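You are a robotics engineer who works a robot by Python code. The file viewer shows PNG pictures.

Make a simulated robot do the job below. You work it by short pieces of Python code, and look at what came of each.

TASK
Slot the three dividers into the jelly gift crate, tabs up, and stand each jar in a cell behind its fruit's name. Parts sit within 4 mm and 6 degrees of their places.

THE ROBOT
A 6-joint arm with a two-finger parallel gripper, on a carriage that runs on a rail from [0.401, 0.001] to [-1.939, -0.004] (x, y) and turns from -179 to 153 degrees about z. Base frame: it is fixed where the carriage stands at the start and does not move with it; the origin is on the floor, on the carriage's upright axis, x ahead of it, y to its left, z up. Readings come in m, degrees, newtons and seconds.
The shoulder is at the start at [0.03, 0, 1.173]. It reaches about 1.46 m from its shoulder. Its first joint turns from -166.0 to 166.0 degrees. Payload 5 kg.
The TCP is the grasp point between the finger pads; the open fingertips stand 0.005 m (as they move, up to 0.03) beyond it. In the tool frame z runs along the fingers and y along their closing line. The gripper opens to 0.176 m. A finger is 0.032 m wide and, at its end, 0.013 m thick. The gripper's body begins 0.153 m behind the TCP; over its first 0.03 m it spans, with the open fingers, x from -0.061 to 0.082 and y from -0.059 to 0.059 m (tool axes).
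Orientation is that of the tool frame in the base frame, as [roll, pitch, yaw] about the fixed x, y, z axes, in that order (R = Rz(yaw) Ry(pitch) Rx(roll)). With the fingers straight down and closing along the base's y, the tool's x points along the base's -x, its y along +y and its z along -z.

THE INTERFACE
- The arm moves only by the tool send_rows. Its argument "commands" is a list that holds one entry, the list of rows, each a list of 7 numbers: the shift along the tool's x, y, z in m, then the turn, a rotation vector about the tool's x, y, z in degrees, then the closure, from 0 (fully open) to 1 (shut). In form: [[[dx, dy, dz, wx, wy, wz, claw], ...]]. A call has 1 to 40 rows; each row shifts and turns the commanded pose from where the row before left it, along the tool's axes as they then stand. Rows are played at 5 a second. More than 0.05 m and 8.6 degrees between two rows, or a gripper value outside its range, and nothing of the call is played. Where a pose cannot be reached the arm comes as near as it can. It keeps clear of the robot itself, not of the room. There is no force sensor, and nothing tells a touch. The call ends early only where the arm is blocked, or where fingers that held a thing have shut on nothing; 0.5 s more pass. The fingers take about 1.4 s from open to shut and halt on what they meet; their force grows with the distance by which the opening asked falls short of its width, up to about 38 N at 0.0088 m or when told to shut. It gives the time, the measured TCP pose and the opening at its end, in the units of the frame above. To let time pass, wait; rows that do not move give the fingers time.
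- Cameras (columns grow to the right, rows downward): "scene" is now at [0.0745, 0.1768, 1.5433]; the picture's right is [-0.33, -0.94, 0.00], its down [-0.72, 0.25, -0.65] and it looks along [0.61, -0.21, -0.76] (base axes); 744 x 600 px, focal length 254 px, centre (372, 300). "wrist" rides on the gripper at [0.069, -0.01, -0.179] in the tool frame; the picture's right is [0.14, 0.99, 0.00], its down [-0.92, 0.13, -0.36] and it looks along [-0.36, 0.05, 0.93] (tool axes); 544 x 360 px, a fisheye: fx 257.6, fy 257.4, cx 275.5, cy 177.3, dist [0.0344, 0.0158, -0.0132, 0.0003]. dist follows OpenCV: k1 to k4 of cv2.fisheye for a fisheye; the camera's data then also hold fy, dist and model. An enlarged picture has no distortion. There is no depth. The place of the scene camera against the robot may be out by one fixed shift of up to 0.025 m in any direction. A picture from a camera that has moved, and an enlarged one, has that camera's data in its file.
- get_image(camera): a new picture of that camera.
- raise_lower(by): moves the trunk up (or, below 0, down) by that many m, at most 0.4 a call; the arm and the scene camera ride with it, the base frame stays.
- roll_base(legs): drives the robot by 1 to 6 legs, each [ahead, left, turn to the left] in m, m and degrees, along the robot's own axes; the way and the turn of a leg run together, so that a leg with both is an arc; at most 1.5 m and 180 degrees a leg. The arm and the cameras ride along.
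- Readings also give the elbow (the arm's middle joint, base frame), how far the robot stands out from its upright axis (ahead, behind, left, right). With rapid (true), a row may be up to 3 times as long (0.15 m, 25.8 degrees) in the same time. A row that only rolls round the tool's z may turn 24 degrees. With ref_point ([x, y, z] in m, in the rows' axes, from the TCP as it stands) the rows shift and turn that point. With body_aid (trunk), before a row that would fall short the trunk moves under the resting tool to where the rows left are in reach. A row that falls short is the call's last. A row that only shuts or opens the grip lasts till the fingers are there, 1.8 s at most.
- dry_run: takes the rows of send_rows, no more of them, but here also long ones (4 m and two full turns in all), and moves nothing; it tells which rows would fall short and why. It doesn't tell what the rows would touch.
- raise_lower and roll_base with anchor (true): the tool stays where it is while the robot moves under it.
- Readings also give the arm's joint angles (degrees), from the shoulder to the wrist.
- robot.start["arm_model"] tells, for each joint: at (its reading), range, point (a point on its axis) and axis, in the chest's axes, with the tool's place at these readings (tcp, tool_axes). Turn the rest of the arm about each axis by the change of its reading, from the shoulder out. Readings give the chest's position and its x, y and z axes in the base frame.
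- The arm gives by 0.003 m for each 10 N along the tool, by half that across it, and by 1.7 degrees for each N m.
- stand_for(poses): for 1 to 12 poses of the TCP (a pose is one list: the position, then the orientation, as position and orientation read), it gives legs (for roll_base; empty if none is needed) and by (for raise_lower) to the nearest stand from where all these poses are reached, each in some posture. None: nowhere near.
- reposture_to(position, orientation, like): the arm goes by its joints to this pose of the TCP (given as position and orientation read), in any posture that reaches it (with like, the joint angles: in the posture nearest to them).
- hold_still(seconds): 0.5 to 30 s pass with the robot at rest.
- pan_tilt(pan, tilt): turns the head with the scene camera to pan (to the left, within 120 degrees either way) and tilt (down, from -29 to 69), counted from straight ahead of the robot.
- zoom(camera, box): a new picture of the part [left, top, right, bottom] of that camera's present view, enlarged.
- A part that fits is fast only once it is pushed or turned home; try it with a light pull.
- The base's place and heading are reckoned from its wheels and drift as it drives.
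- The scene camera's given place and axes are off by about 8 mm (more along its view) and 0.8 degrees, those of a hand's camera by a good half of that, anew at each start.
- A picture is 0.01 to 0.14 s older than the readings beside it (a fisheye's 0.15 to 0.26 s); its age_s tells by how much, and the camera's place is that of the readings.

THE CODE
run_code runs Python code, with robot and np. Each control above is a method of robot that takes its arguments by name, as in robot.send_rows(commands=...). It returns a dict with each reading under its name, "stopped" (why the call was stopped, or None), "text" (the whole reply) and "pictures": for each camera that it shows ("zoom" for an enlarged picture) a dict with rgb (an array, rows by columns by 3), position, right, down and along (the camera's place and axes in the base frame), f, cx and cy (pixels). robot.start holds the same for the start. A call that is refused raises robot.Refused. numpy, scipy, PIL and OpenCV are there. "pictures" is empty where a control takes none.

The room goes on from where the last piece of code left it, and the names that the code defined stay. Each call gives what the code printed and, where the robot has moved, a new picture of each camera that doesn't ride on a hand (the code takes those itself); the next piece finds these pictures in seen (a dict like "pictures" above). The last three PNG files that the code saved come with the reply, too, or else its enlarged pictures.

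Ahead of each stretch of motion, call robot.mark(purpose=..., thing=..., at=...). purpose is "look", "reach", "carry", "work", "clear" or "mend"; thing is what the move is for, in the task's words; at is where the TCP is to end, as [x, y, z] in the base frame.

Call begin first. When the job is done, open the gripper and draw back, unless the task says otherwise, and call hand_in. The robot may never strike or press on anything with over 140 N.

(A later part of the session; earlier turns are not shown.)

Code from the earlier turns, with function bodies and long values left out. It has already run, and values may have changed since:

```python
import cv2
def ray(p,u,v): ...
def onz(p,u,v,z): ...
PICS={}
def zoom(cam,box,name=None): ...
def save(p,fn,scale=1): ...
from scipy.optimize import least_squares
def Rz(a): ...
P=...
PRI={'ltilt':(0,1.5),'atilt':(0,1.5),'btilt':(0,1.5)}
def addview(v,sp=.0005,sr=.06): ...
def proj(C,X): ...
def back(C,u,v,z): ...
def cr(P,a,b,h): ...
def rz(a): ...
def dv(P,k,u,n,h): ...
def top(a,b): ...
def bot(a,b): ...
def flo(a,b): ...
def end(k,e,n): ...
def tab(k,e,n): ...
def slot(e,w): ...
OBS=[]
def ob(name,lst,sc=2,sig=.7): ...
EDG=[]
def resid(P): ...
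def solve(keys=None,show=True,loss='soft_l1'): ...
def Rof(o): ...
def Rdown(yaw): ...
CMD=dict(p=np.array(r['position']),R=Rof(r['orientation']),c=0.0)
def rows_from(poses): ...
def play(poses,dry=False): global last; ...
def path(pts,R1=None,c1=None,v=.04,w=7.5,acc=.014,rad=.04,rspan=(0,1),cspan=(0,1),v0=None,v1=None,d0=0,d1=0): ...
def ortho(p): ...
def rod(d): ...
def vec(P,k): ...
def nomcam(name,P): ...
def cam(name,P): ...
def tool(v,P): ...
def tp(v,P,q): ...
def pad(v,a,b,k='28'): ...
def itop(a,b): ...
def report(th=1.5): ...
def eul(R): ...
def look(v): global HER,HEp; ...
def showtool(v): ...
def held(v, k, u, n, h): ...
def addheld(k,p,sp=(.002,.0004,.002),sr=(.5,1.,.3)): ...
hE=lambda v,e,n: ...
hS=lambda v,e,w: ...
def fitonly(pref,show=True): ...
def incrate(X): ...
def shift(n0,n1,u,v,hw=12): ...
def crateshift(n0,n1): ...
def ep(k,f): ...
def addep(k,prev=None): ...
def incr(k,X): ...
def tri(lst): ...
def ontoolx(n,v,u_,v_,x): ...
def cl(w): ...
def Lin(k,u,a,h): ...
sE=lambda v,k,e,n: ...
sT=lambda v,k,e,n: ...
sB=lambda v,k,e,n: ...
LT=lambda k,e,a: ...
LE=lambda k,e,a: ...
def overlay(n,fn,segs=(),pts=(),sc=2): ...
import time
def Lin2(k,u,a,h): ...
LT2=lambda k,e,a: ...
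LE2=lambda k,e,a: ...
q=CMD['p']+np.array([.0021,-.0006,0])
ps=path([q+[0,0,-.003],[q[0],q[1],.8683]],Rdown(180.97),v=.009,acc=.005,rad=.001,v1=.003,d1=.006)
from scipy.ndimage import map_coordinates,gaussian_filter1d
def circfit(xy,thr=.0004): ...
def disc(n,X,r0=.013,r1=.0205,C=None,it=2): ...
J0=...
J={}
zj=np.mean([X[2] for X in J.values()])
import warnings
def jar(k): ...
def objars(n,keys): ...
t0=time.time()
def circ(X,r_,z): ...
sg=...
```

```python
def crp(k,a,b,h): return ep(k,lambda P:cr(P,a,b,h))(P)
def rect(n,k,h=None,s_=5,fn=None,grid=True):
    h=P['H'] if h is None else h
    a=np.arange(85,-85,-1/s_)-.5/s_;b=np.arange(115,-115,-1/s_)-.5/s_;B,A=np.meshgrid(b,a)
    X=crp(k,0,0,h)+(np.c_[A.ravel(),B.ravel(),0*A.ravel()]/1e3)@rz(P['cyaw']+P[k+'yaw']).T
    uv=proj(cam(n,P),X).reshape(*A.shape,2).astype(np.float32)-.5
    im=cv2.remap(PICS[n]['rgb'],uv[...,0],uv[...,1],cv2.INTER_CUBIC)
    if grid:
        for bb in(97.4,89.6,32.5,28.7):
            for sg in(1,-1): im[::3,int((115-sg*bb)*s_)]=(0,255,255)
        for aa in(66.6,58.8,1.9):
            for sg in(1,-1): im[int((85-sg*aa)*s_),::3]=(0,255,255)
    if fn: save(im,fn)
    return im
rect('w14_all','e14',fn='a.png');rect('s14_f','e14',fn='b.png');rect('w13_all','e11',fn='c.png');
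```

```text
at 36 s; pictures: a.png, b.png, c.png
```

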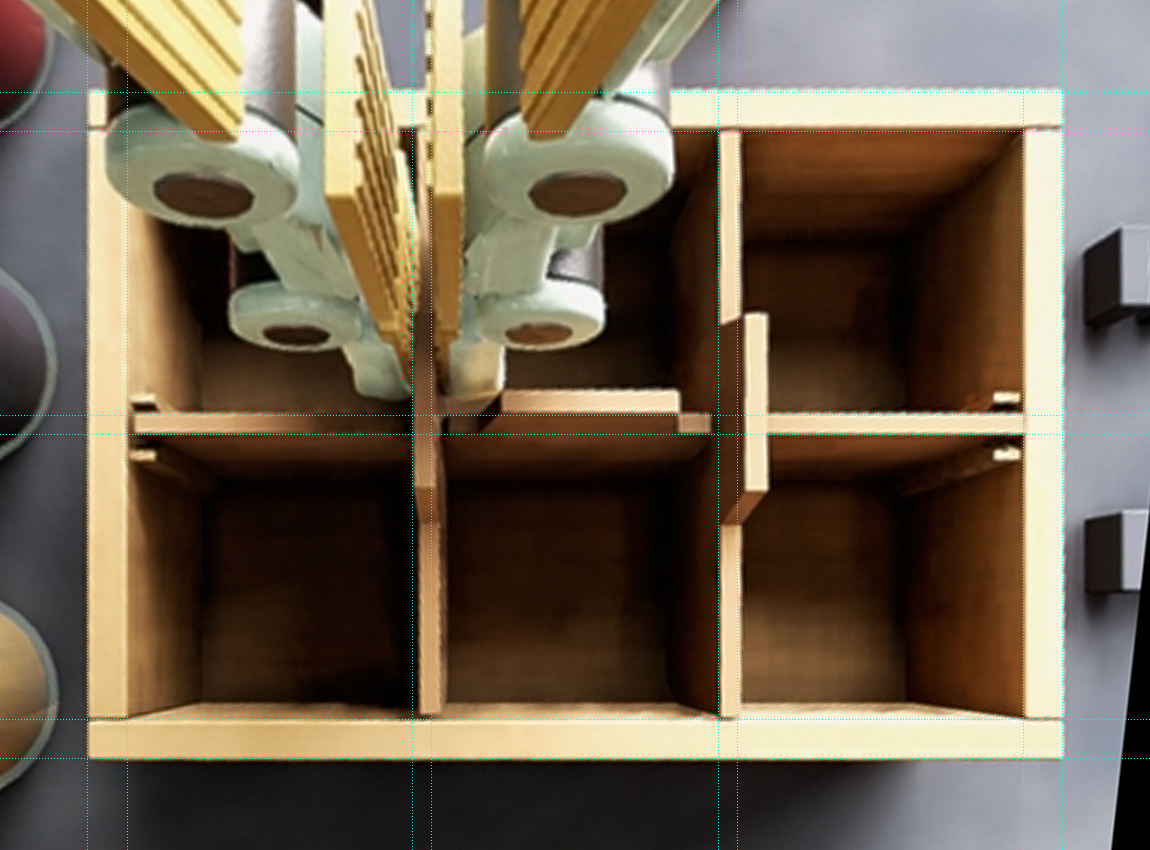

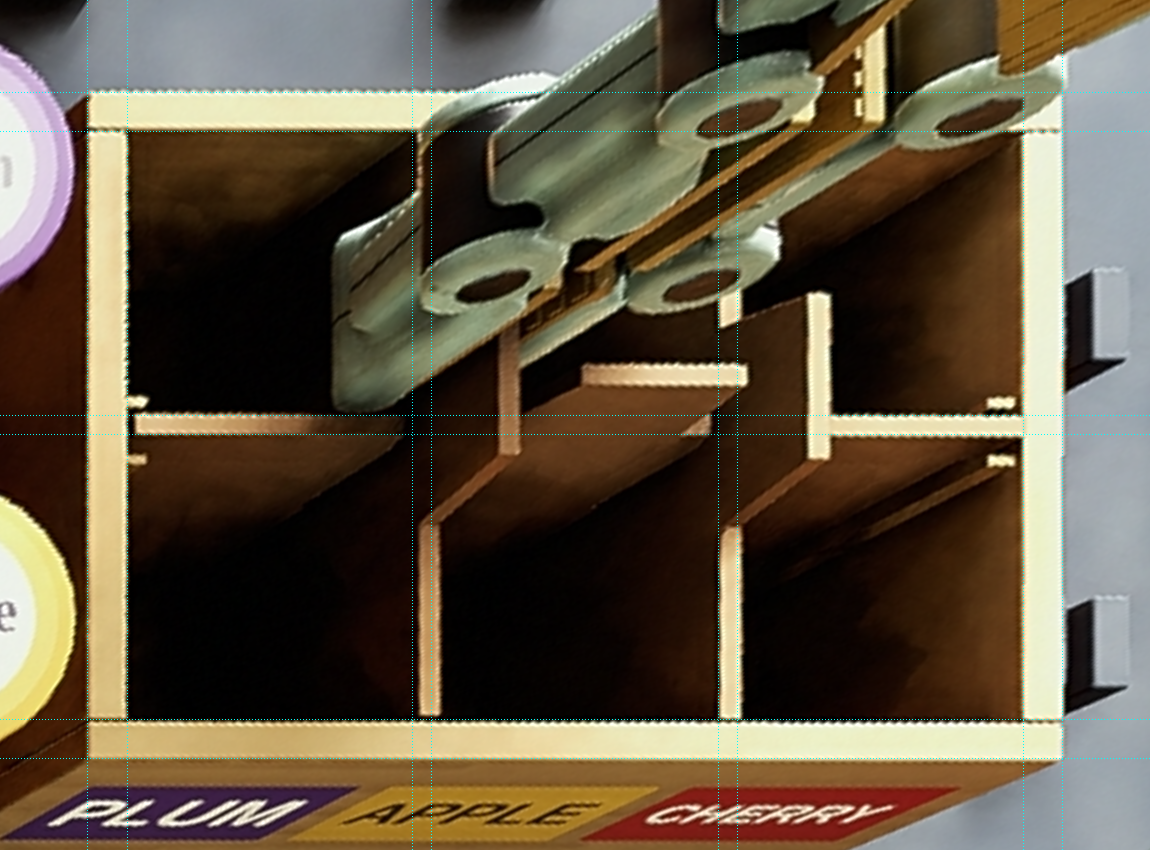

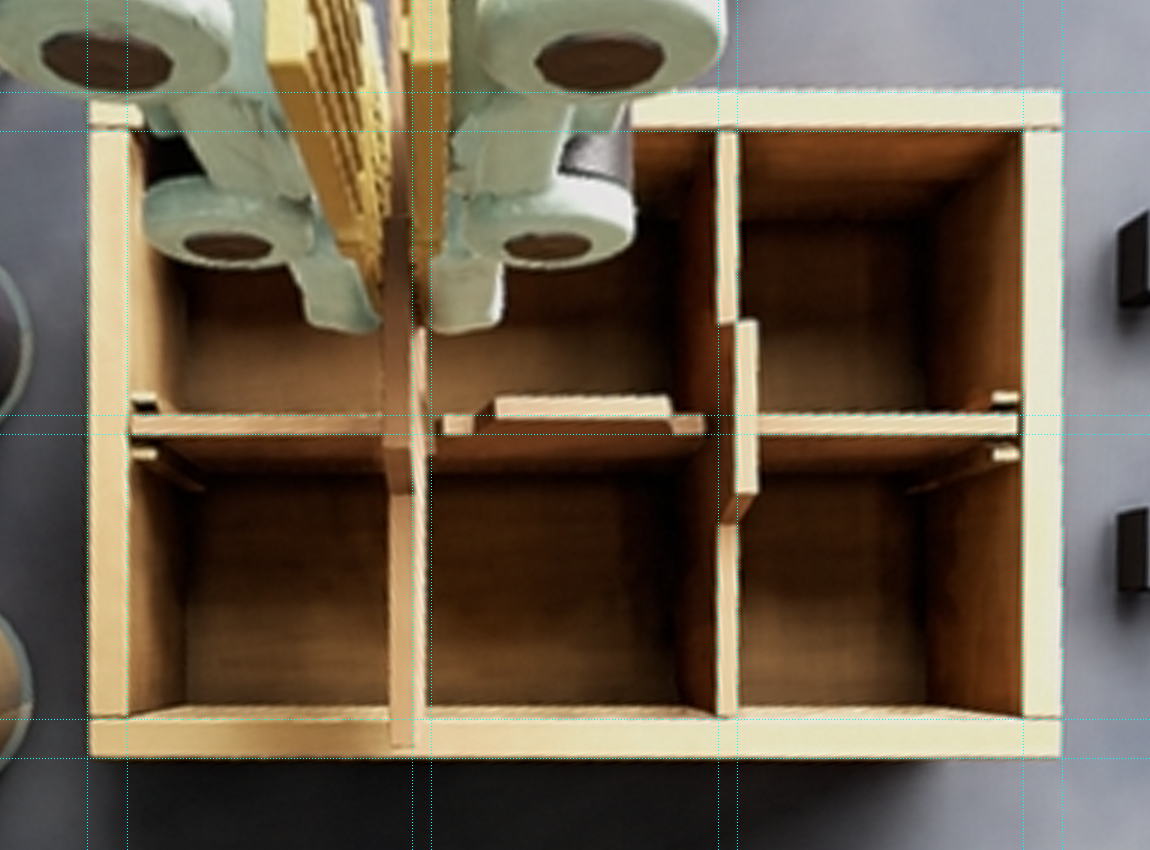

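```python
YJ=136.;RJ=Rdown(YJ);OFF=.006;ZG=.904;OPEN=.063
def gpos(k):
    X=jar(k)(P)+RJ[:,0]*OFF;X[2]=ZG;return X
robot.mark(purpose='clear',thing='second short divider',at=[float(x) for x in CMD['p']])
play([(CMD['p'],CMD['R'],cl(.02))])
g=gpos('C1');p0=CMD['p'].copy()
robot.mark(purpose='reach',thing='first cherry jar',at=[float(x) for x in g])
ps=path([[p0[0],p0[1],.962],[g[0],g[1],.962],g],RJ,cl(OPEN),v=.04,acc=.011,rad=[.055,.032],v1=.012,d1=.025,rspan=(.15,.8),cspan=(.15,.65))
play(ps+[ps[-1]]);look('w15')
def lid_in_tool(n,zt):
    """centre of the lid's disc in the tool frame; zt: guess of its depth"""
    v=n.split('_')[0];o,R=tool(v,P);c,Rc,f,cx,cy=cam(n,P);C=(R.T@(c-o),R.T@Rc,f,cx,cy)
    X,r_,fr=disc(n,[-OFF,0,zt],C=C,it=3);Xs=C[0]+(X-C[0])*.01782/r_
    print('lid in tool mm',(X*1e3).round(2),'r',round(r_*1e3,2),'share',round(fr,2),'by size',(Xs*1e3).round(2));return X,Xs,fr
zoom('wrist',[200,100,350,250],'w15_f');zoom('wrist',[130,10,440,300],'w15_all');zoom('scene',[440,245,564,345],'s15_f');zoom('scene',[395,245,519,345],'s15_j');addview('s15')
lid_in_tool('w15_f',ZG-jar('C1')(P)[2]);crateshift('s14_f','s15_f')
save(PICS['w15_all'],'a.png',2);save(PICS['s15_j'],'b.png',2);rect('s15_f','e14',fn='c.png');
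```

```text
1 rows; stopped: None | pos [0.8358, -0.3906, 0.8674] ori [-179.7, -0.1, -178.9] w 0.02 | cmd [ 0.8369 -0.3894  0.8683] [ 180.      0.   -179.03] | err mm [-1.1 -1.2 -0.9]
14 rows; stopped: None | pos [0.9211, -0.2608, 0.9021] ori [180.0, 0.1, 135.9] w 0.0623 | cmd [ 0.9206 -0.2591  0.904 ] [180.  -0. 136.] | err mm [ 0.5 -1.7 -1.9]
HE [ 0.0694 -0.0091 -0.1806] [-17.4109 -15.2466  80.9799]
tool by camera [ 0.9211 -0.26    0.9036] [-179.93    0.11  135.97]
lid in tool mm [-4.68 -0.86 14.64] r 17.63 share 1.0 by size [-5.47 -0.77 16.77]
crate px shift [(0.25, 0.25, 0.98), (-7.0, -7.0, -0.02), (0.25, 0.0, 0.98), (-7.0, -7.0, 0.18)] ref (0.375, -0.125, 1.0)
at 40 s; pictures: scene, a.png, b.png, c.png
```

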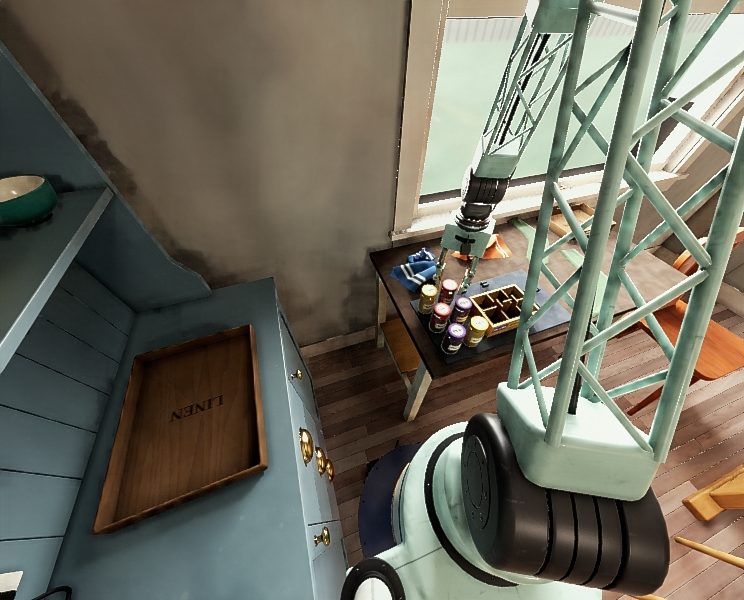

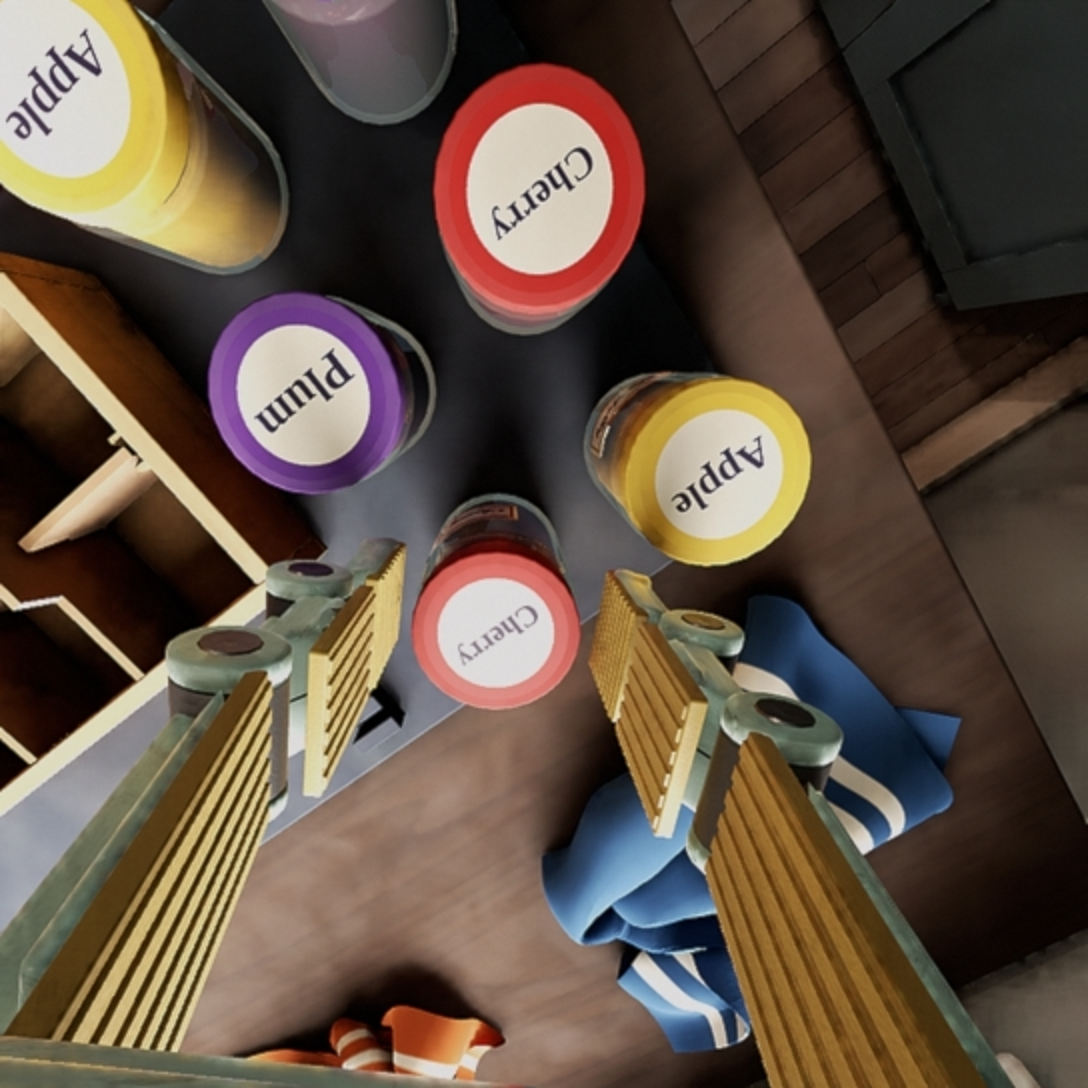

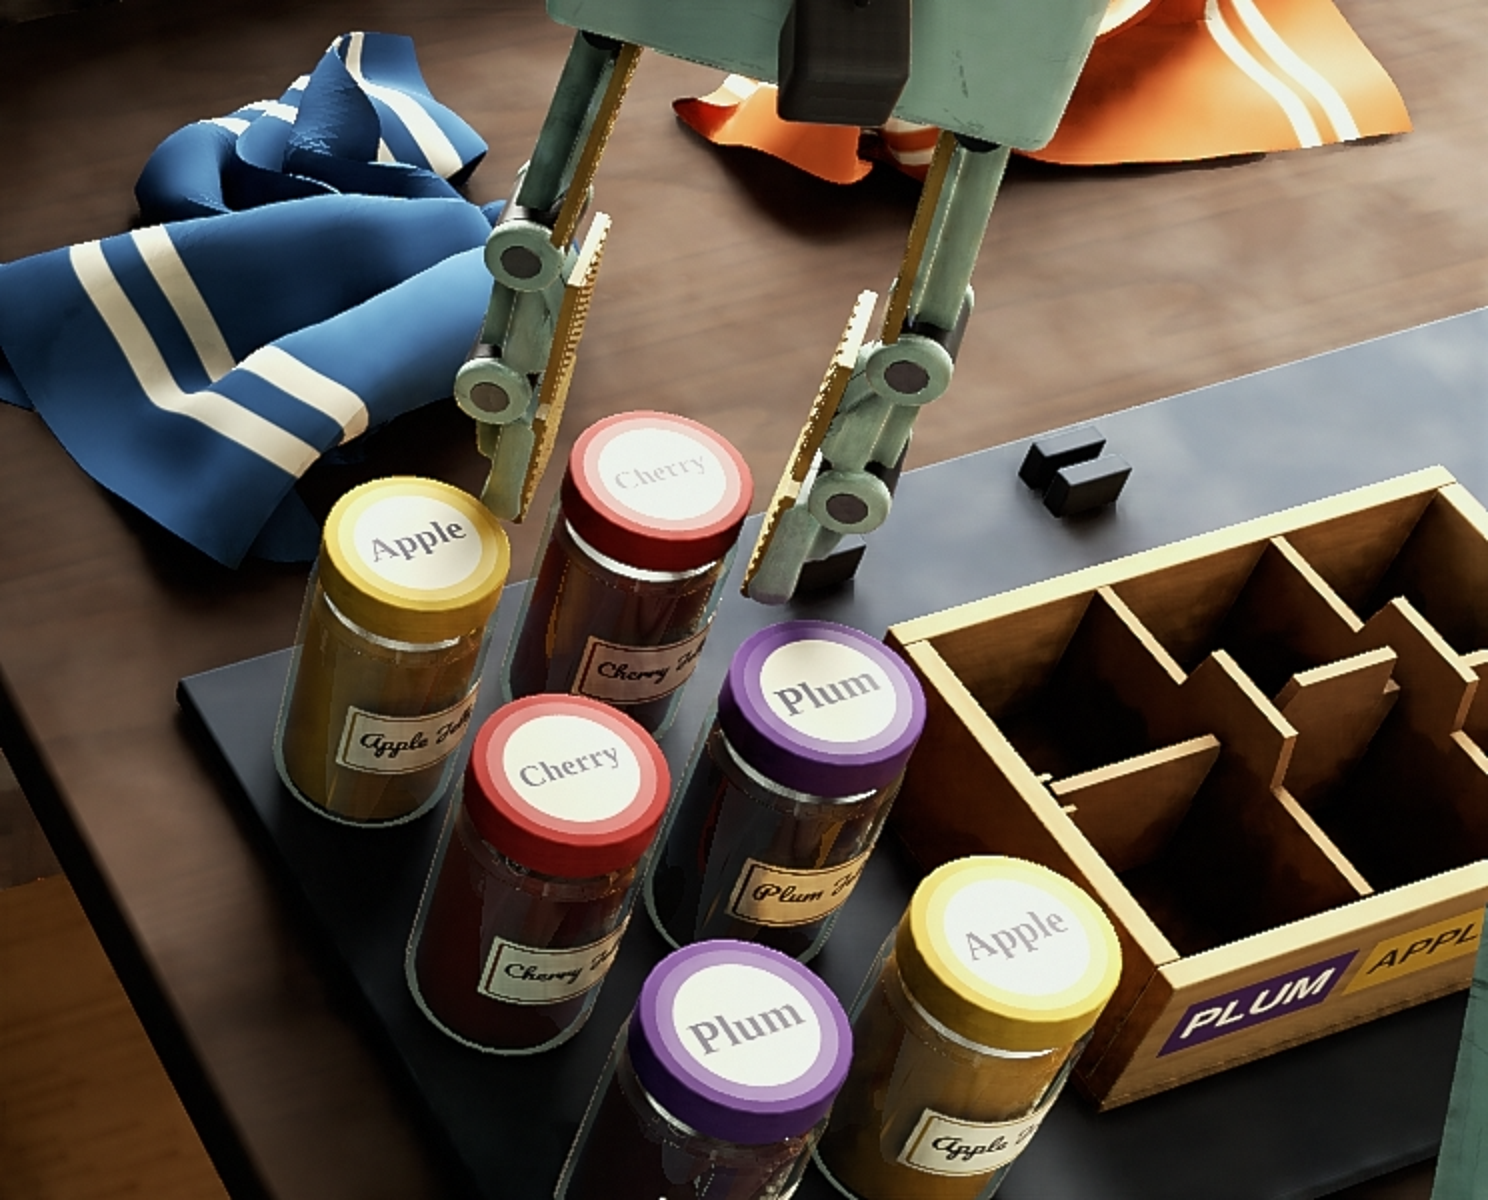

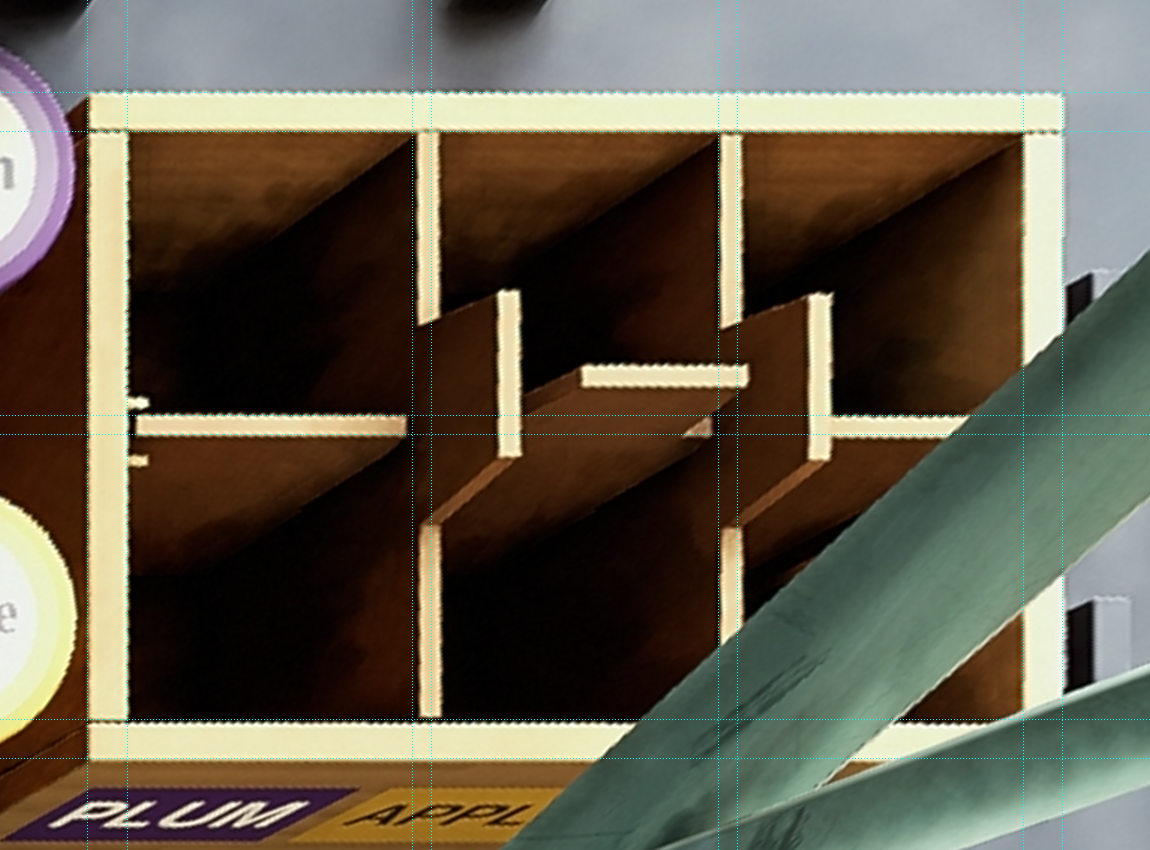

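```python
addview('w15',.001,.15);objars('w15_all',J);objars('w15_f',['C1']);fitonly(['w15']);o,R=showtool('w15');print(R.T@(jar('C1')(P)-o))
q=CMD['p']+RJ@np.array([0,-.0007,.0005])
play([(q,RJ,cl(.055)),(q,RJ,cl(.038))]);look('w16')
zoom('wrist',[200,100,350,250],'w16_f');zoom('scene',[395,245,519,345],'s16_j');addview('s16')
lid_in_tool('w16_f',.015)
print('lid shift in scene',shift('s15_j','s16_j',660,470),'label',shift('s15_j','s16_j',640,670))
save(PICS['w16_f'],'a.png',2);save(PICS['s16_j'],'b.png',2)
```

```text
rms 0.6043155683985767 833

w15 tool [ 0.9217 -0.2591  0.9052] [-179.96    0.13  136.07] dp mm [ 0.81  0.47 -1.43] dr [-0.03  0.07 -0.08]
[-0.0052 -0.0008  0.0158]
2 rows; stopped: None | pos [0.9198, -0.2608, 0.9026] ori [179.9, 0.1, 135.9] w 0.0533 | cmd [ 0.9201 -0.2597  0.9035] [180.   0. 136.] | err mm [-0.3 -1.1 -0.9]
HE [ 0.0676 -0.0098 -0.179 ] [-17.3442 -15.2838  80.9592]
tool by camera [ 0.9204 -0.2619  0.9025] [-179.95    0.1   135.98]
lid in tool mm [-6.56 -0.09 15.  ] r 17.93 share 1.0 by size [-6.09 -0.14 13.77]
lid shift in scene (1.875, 0.0, 0.98) label (1.25, 0.0, 0.94)
at 41 s; pictures: scene, a.png, b.png
```

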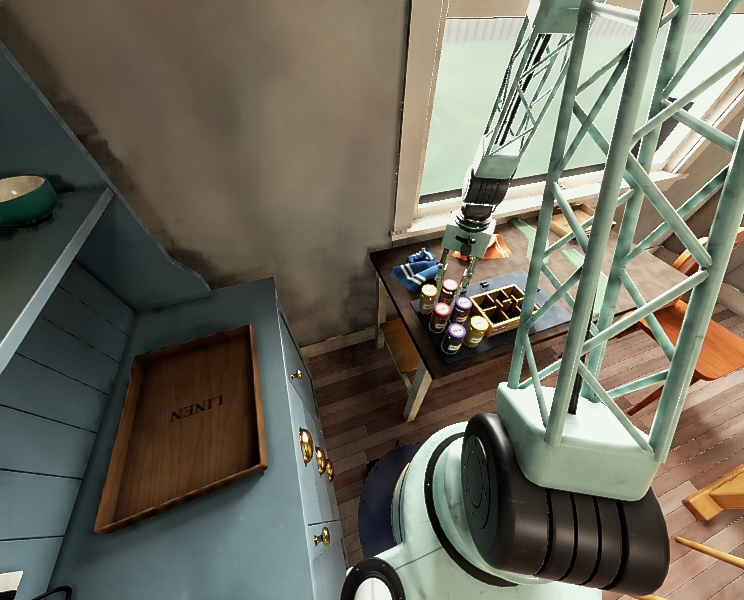

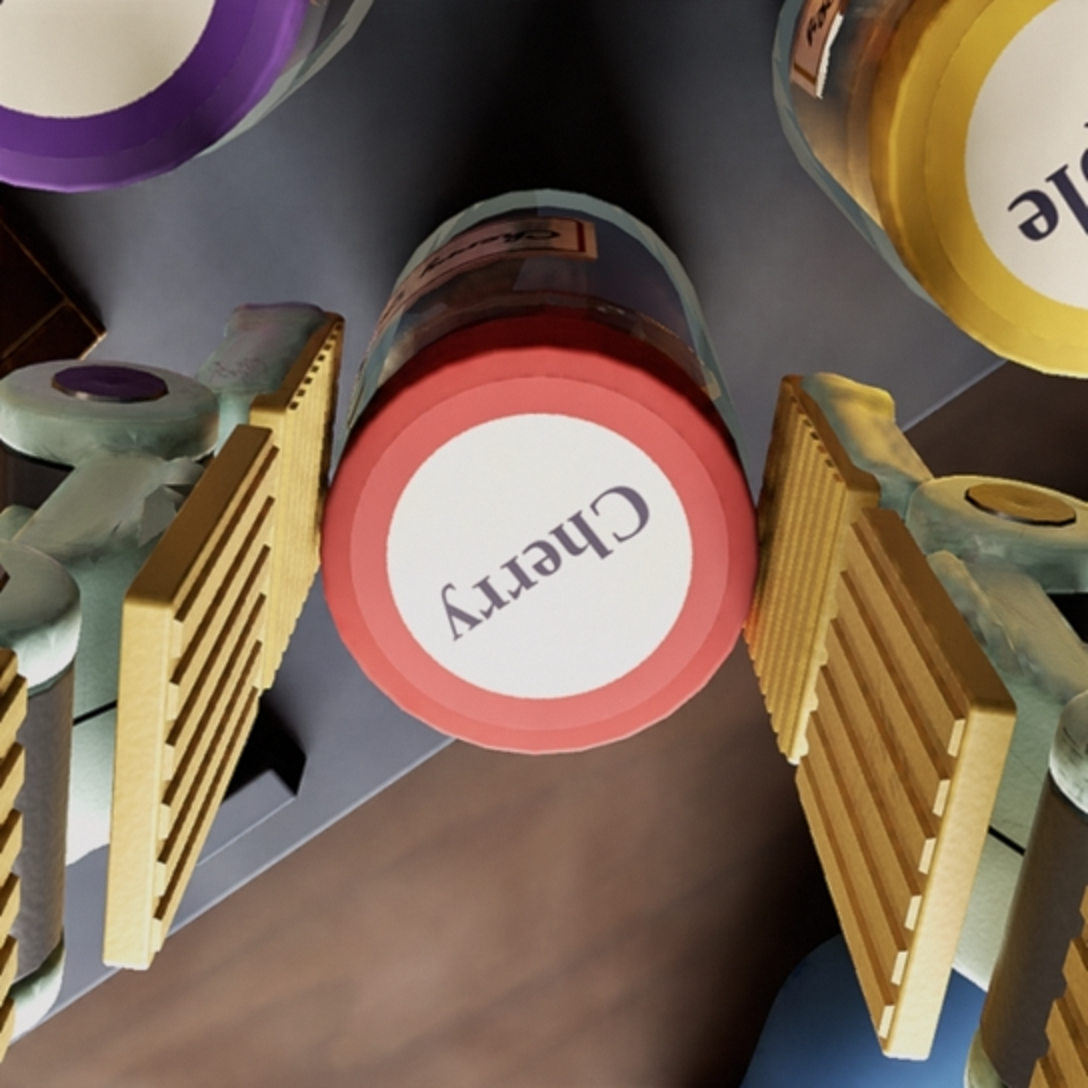

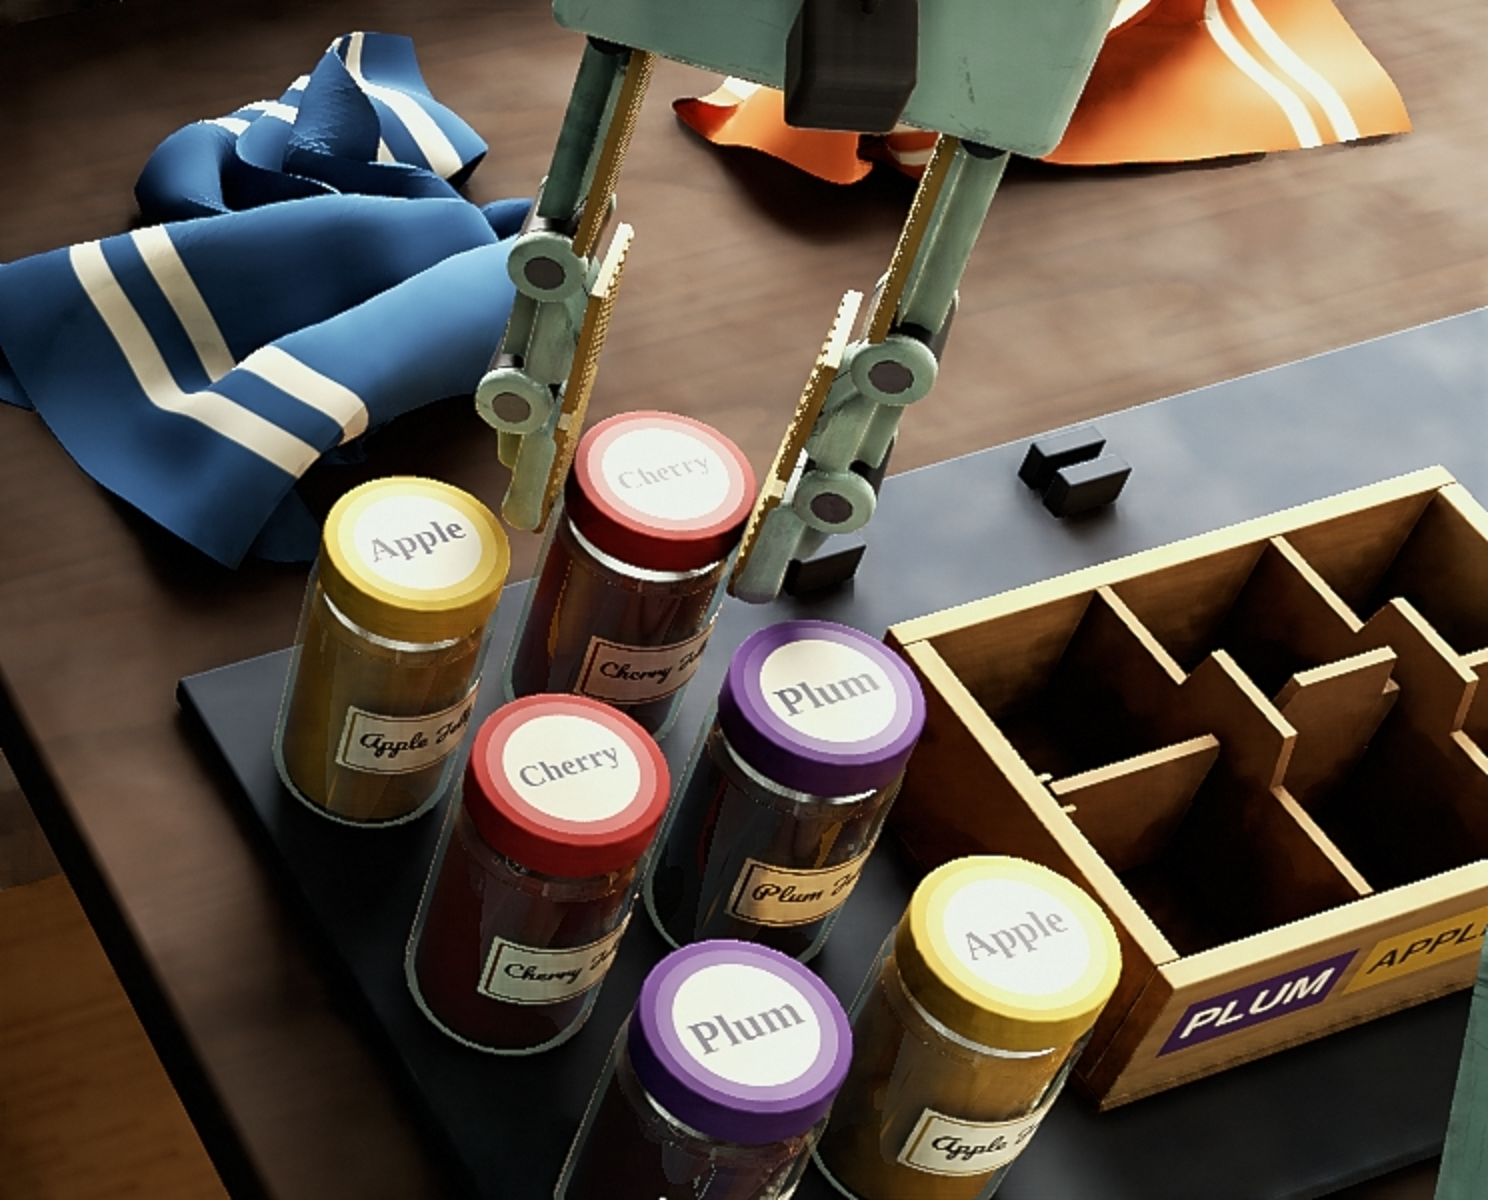

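```python
CELL={'C1':(.0304,-.0613),'C2':(-.0304,-.0613),'A2':(.0304,-.0010),'A1':(-.0304,-.0011),'P1':(.0304,.0603),'P2':(-.0304,.0602)}
NAME={'C1':'first cherry jar','C2':'second cherry jar','A2':'first apple jar','A1':'second apple jar','P1':'first plum jar','P2':'second plum jar'}
def carry(k,e,off,apex,stop,r0):
    global GZ
    g=CMD['p'].copy();GZ=g[2];tgt=crp(e,*CELL[k],0)+RJ[:,0]*off;tgt[2]=g[2]
    robot.mark(purpose='carry',thing=NAME[k],at=[float(tgt[0]),float(tgt[1]),float(g[2]+.006)])
    ps=path([g+[0,0,apex],tgt+[0,0,apex],tgt+[0,0,stop]],RJ,v=.04,acc=.010,rad=[r0,min(.03,apex-stop-.004)],v0=.015,d0=.015,v1=.011,d1=.03)
    play(ps+[ps[-1]]*2)
def shots(i):
    look(f'w{i}');addview(f'w{i}',.001,.15);addview(f's{i}')
    zoom('wrist',[200,100,350,250],f'w{i}_f');zoom('wrist',[130,10,440,300],f'w{i}_all');zoom('scene',[440,245,564,345],f's{i}_f')
carry('C1','e14',.0063,.108,.067,.05);shots(17)
lid_in_tool('w17_f',.014);print('jar in hand',shift('w16_f','w17_f',540,560),shift('w16_f','w17_f',560,240))
save(PICS['w17_all'],'a.png',2);save(PICS['w17_f'],'b.png',2);save(PICS['s17_f'],'c.png',2)
```

```text
17 rows; stopped: None | pos [0.8401, -0.4759, 0.9715] ori [180.0, 0.1, 135.9] w 0.0533 | cmd [ 0.8409 -0.4764  0.9705] [180.   0. 136.] | err mm [-0.8  0.5  1. ]
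HE [ 0.0681 -0.0088 -0.1774] [-17.3978 -15.2663  80.9355]
tool by camera [ 0.8413 -0.4758  0.9698] [-179.9     0.12  136.01]
lid in tool mm [-6.2  -0.14 14.  ] r 17.85 share 1.0 by size [-6.08 -0.15 13.67]
jar in hand (0.0, 0.125, 1.0) (-0.125, 0.125, 0.59)
at 45 s; pictures: scene, a.png, b.png, c.png
```

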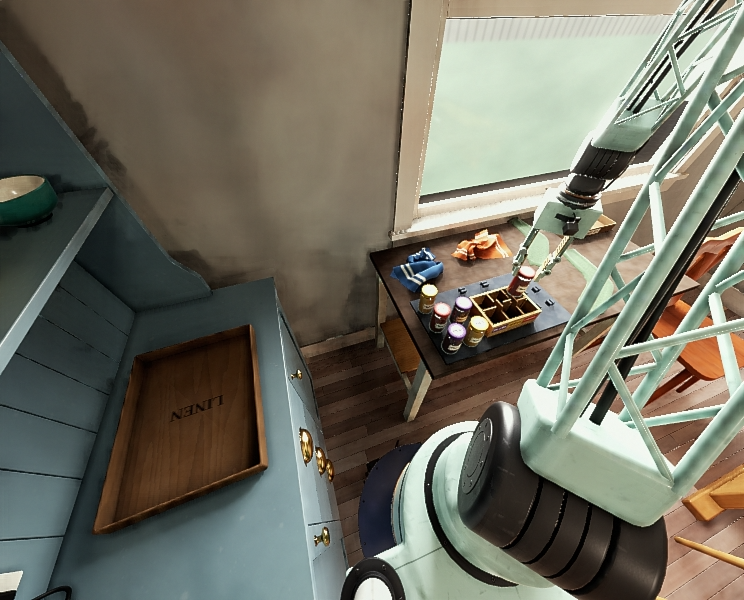

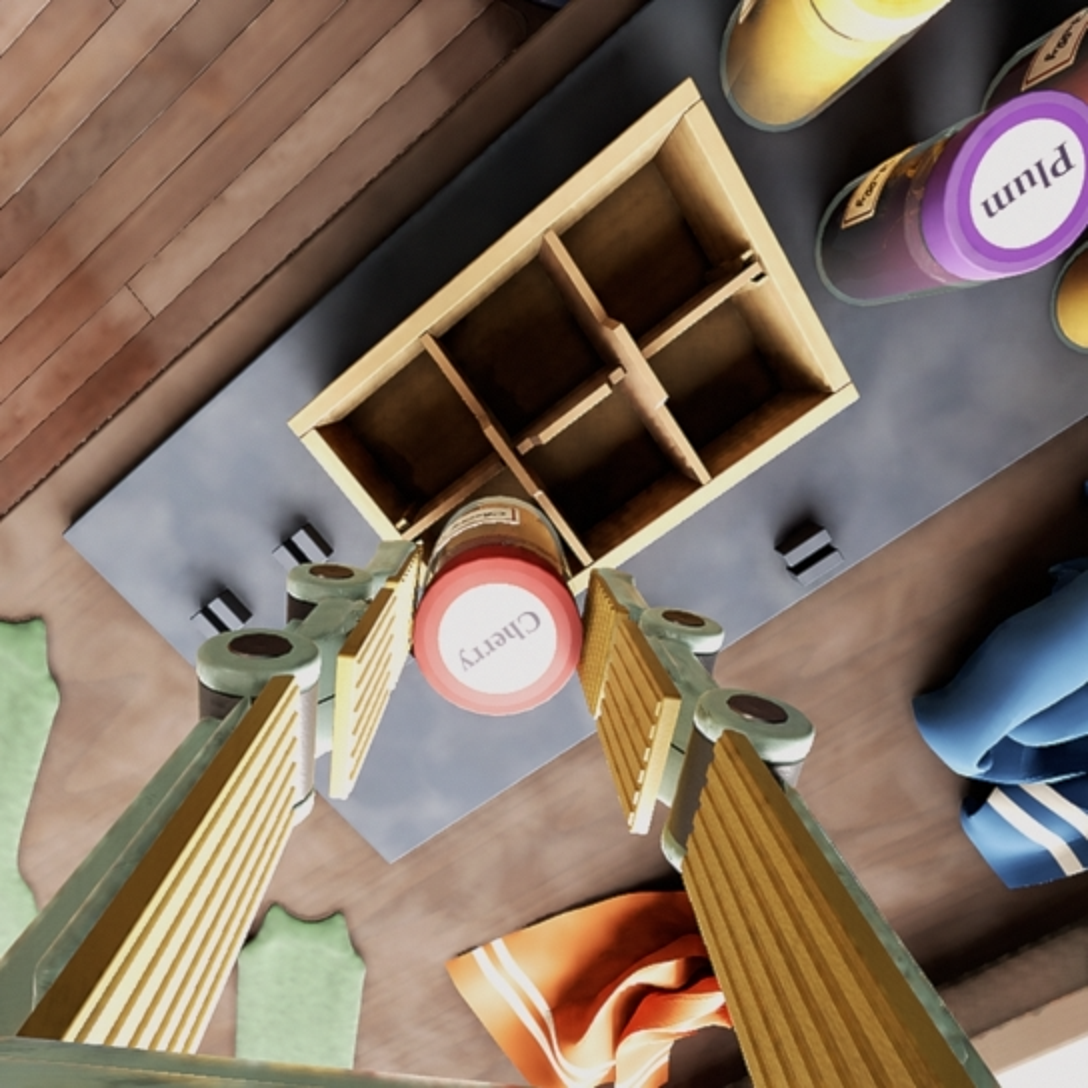

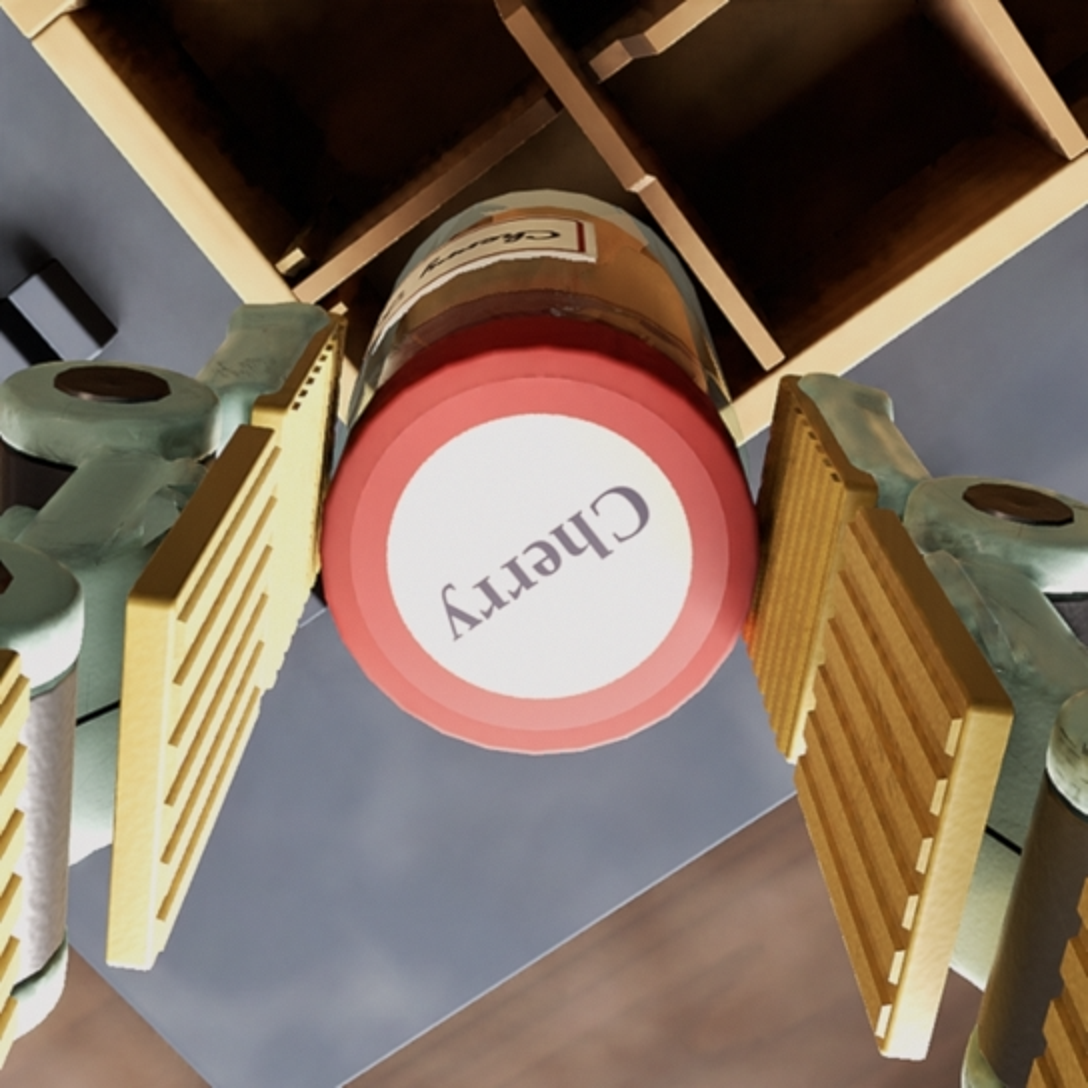

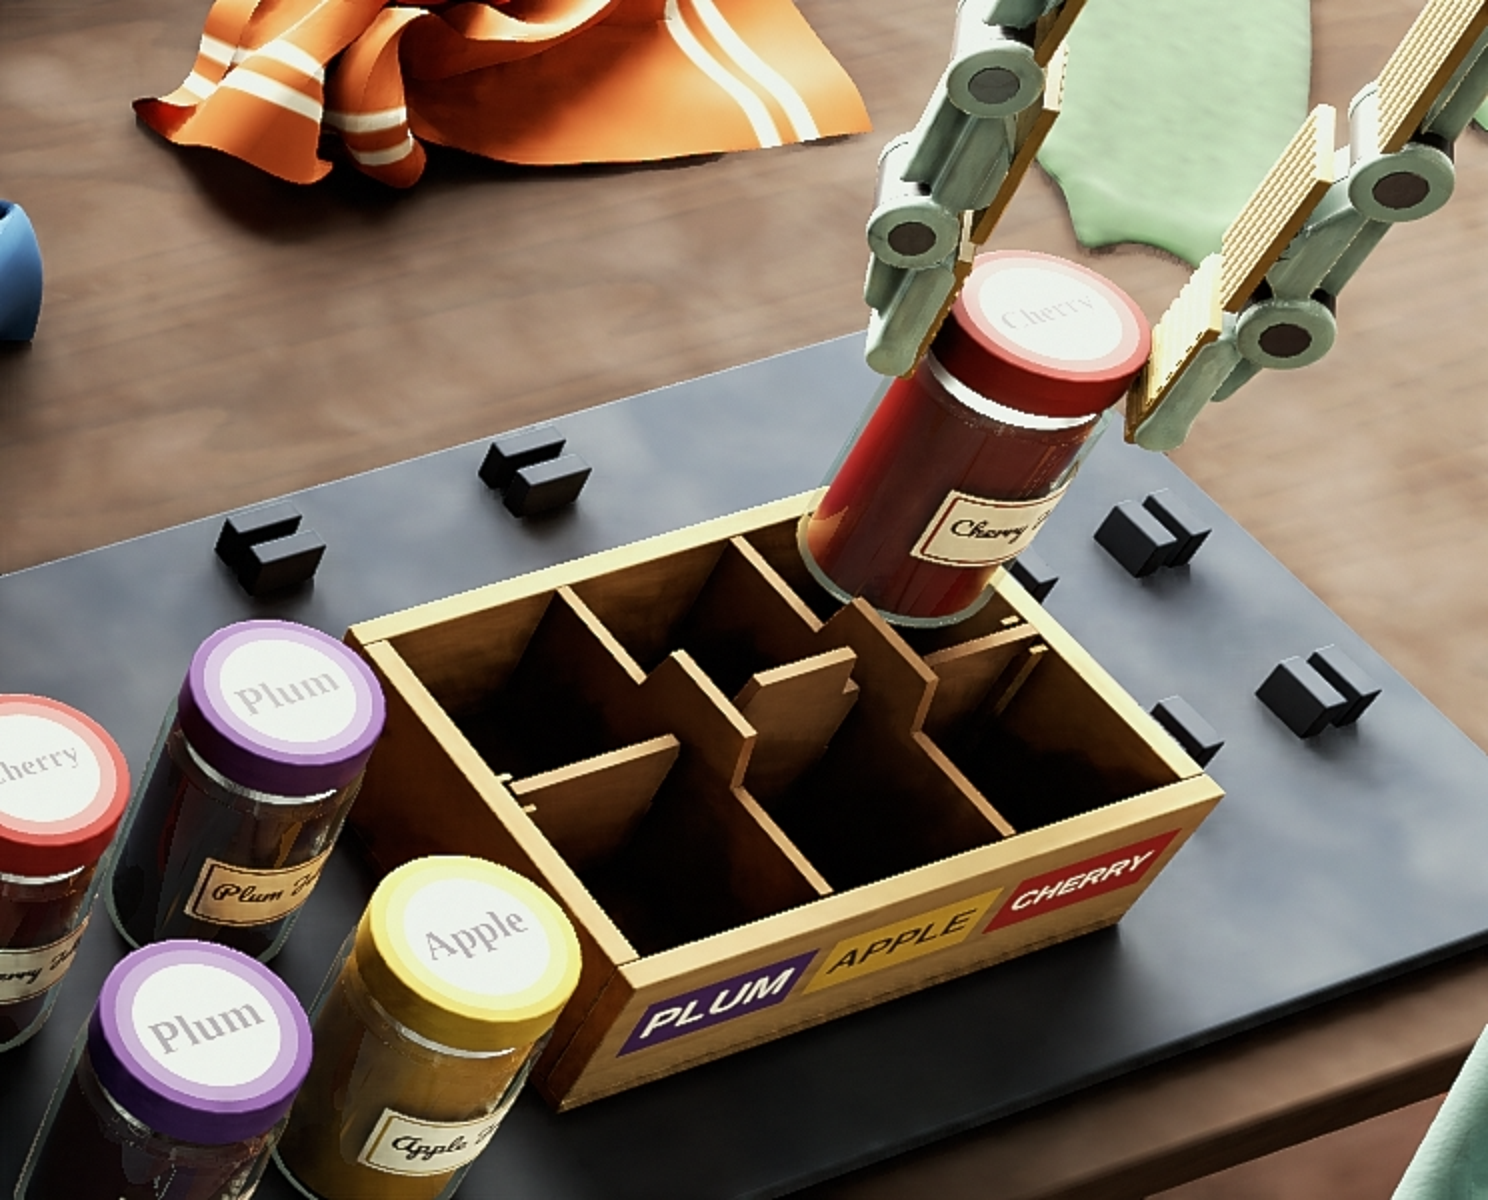

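```python
def rimedges(n,e,srch=.0025):
    C=cam(n,P);rgb=PICS[n]['rgb'].astype(float);im=rgb[...,0]+rgb[...,1]-rgb[...,2];H_,W_=im.shape;out=[];info=[]
    cs=[(-1,1),(-1,-1),(1,-1),(1,1)];ctr=crp(e,0,0,P['H']);rng=np.random.default_rng(1)
    for i in range(4):
        fa,fb=ep(e,top(*cs[i])),ep(e,top(*cs[(i+1)%4]));A,B=fa(P),fb(P);nn=(A+B)/2-ctr;nn/=np.linalg.norm(nn);Ln=np.linalg.norm(B-A);T=[]
        dd=np.linspace(-srch,srch,51)
        for t_ in np.arange(.003,Ln-.003,.002):
            X=A+(B-A)*t_/Ln;uv=proj(C,X+dd[:,None]*nn)
            if uv.min()<2 or uv[:,0].max()>W_-2 or uv[:,1].max()>H_-2: continue
            v=map_coordinates(im,[uv[:,1]-.5,uv[:,0]-.5],order=1);gq=-gaussian_filter1d(v,2.5,order=1,mode='nearest');j=np.argmax(gq)
            u2=proj(C,X+(dd[j]-.003)*nn)[0]
            if u2.min()<0 or u2[0]>=W_ or u2[1]>=H_: continue
            c=rgb[int(u2[1]),int(u2[0])]
            if gq[j]>2.5 and c[0]>110 and .68<c[1]/c[0]<1.03 and .35<c[2]/c[0]<.9: T.append((t_,dd[j]))
        T=np.array(T)
        if len(T)<10: info.append(0);continue
        best=None
        for _ in range(200):
            p_=T[rng.choice(len(T),2,replace=False)];k_=(p_[1,1]-p_[0,1])/(p_[1,0]-p_[0,0])
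            if abs(k_)>.02: continue
            m=abs(T[:,1]-p_[0,1]-k_*(T[:,0]-p_[0,0]))<.00025
            if best is None or m.sum()>best.sum(): best=m
        if best is None or best.sum()<10: info.append(0);continue
        co=np.polyfit(*T[best].T,1);tt=np.percentile(T[best,0],[10,90]);info.append((int(best.sum()),(np.polyval(co,tt)*1e3).round(1).tolist()))
        out.append((n,fa,fb,proj(C,np.array([A+(B-A)*t_/Ln+np.polyval(co,t_)*nn for t_ in tt])),.25))
    EDG[:]=[x for x in EDG if x[0]!=n]+out;print(n,'rim edges',info)
def foot_in_tool(n,L):
    v=n.split('_')[0];o,R=tool(v,P);c,Rc,f,cx,cy=cam(n,P);C=(R.T@(c-o),R.T@Rc,f,cx,cy);rgb=PICS[n]['rgb'].astype(float);im=rgb[...,1]+rgb[...,2]-rgb[...,0]
    X=L+[0,0,.0977];rr=np.linspace(.0235,.030,66);pts=[]
    for a in np.radians(np.linspace(-62,50,57)):
        d=np.array([np.cos(a),np.sin(a),0]);uv=proj(C,X+rr[:,None]*d);gq=-gaussian_filter1d(map_coordinates(im,[uv[:,1]-.5,uv[:,0]-.5],order=1),2,order=1,mode='nearest')
        pts.append((X+rr[np.argmax(gq)]*d)[:2])
    pts=np.array(pts);s_=least_squares(lambda c:(np.linalg.norm(pts-c/1e3,axis=1)-.0262)*1e3,X[:2]*1e3,loss='cauchy',f_scale=.3)
    print('foot in tool mm',s_.x.round(2),'share',np.mean(abs(s_.fun)<.4).round(2));return np.r_[s_.x/1e3,L[2]+P['Hj']]
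def over(i,k,e):
    v=f'w{i}';rimedges(v+'_all',e);fitonly([v+'p',v+'r'],False);rimedges(v+'_all',e,.0015);fitonly([v+'p',v+'r'],False);o,R=showtool(v)
    L,Ls_,fr=lid_in_tool(v+'_f',.014);F=foot_in_tool(v+'_f',L);c=np.array(CELL[k])*1e3
    for nm,X in(('lid',L),('foot (along tool)',L+[0,0,P['Hj']]),('foot (seen)',F)):
        Y=incr(e,o+R@X);print(nm,'off cell',(Y[:2]-c).round(2),'h',Y[2].round(1))
    XL=o+R@L;X,r_,fr=disc(f's{i}_f',XL);print('scene: lid off cell',(incr(e,X)[:2]-c).round(2),round(r_,4),round(fr,2))
    XF=o+R@F;overlay(f's{i}_f','b.png',[circ(XL,.0248,XL[2]),circ(XF,.0262,XF[2]+.003)])
    overlay(v+'_f','c.png',[circ(XF,.0262,XF[2]+.003)]);rect(v+'_all',e,fn='a.png')
o,R=tool('w15',P);L=R.T@(jar('C1')(P)-o);print('standing jar: expected foot',(R.T@(jar('C1')(P)-[0,0,.0977]-o)*1e3).round(2));foot_in_tool('w15_f',L)
foot_in_tool('w16_f',np.array([-.0062,0,.014]))
over(17,'C1','e14')
```

```text
standing jar: expected foot [ -4.93  -0.71 113.52]
foot in tool mm [-4.4  -0.79] share 1.0
foot in tool mm [-4.98  0.  ] share 1.0
w17_all rim edges [(95, [0.5, 0.6]), (31, [0.2, 0.3]), (63, [0.3, 0.4]), (64, [-0.2, 0.1])]
rms 0.6023877156626584 865
w17_all rim edges [(95, [0.3, 0.1]), (30, [-0.2, -0.2]), (63, [0.4, 0.2]), (64, [-0.2, -0.1])]
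rms 0.6029589993429372 865
w17 tool [ 0.8416 -0.4755  0.9691] [-179.88    0.11  136.11] dp mm [ 0.4  -0.12  0.75] dr [ 0.01  0.02 -0.1 ]
lid in tool mm [-6.2  -0.14 14.  ] r 17.85 share 1.0 by size [-6.08 -0.15 13.67]
foot in tool mm [-5.03  0.01] share 0.96
lid off cell [0.54 0.85] h 166.4
foot (along tool) off cell [0.53 0.56] h 65.7
foot (seen) off cell [-0.2   1.49] h 65.7
scene: lid off cell [ 1.35 -1.9 ] 0.0179 0.99
at 45 s; pictures: b.png, c.png, a.png
```

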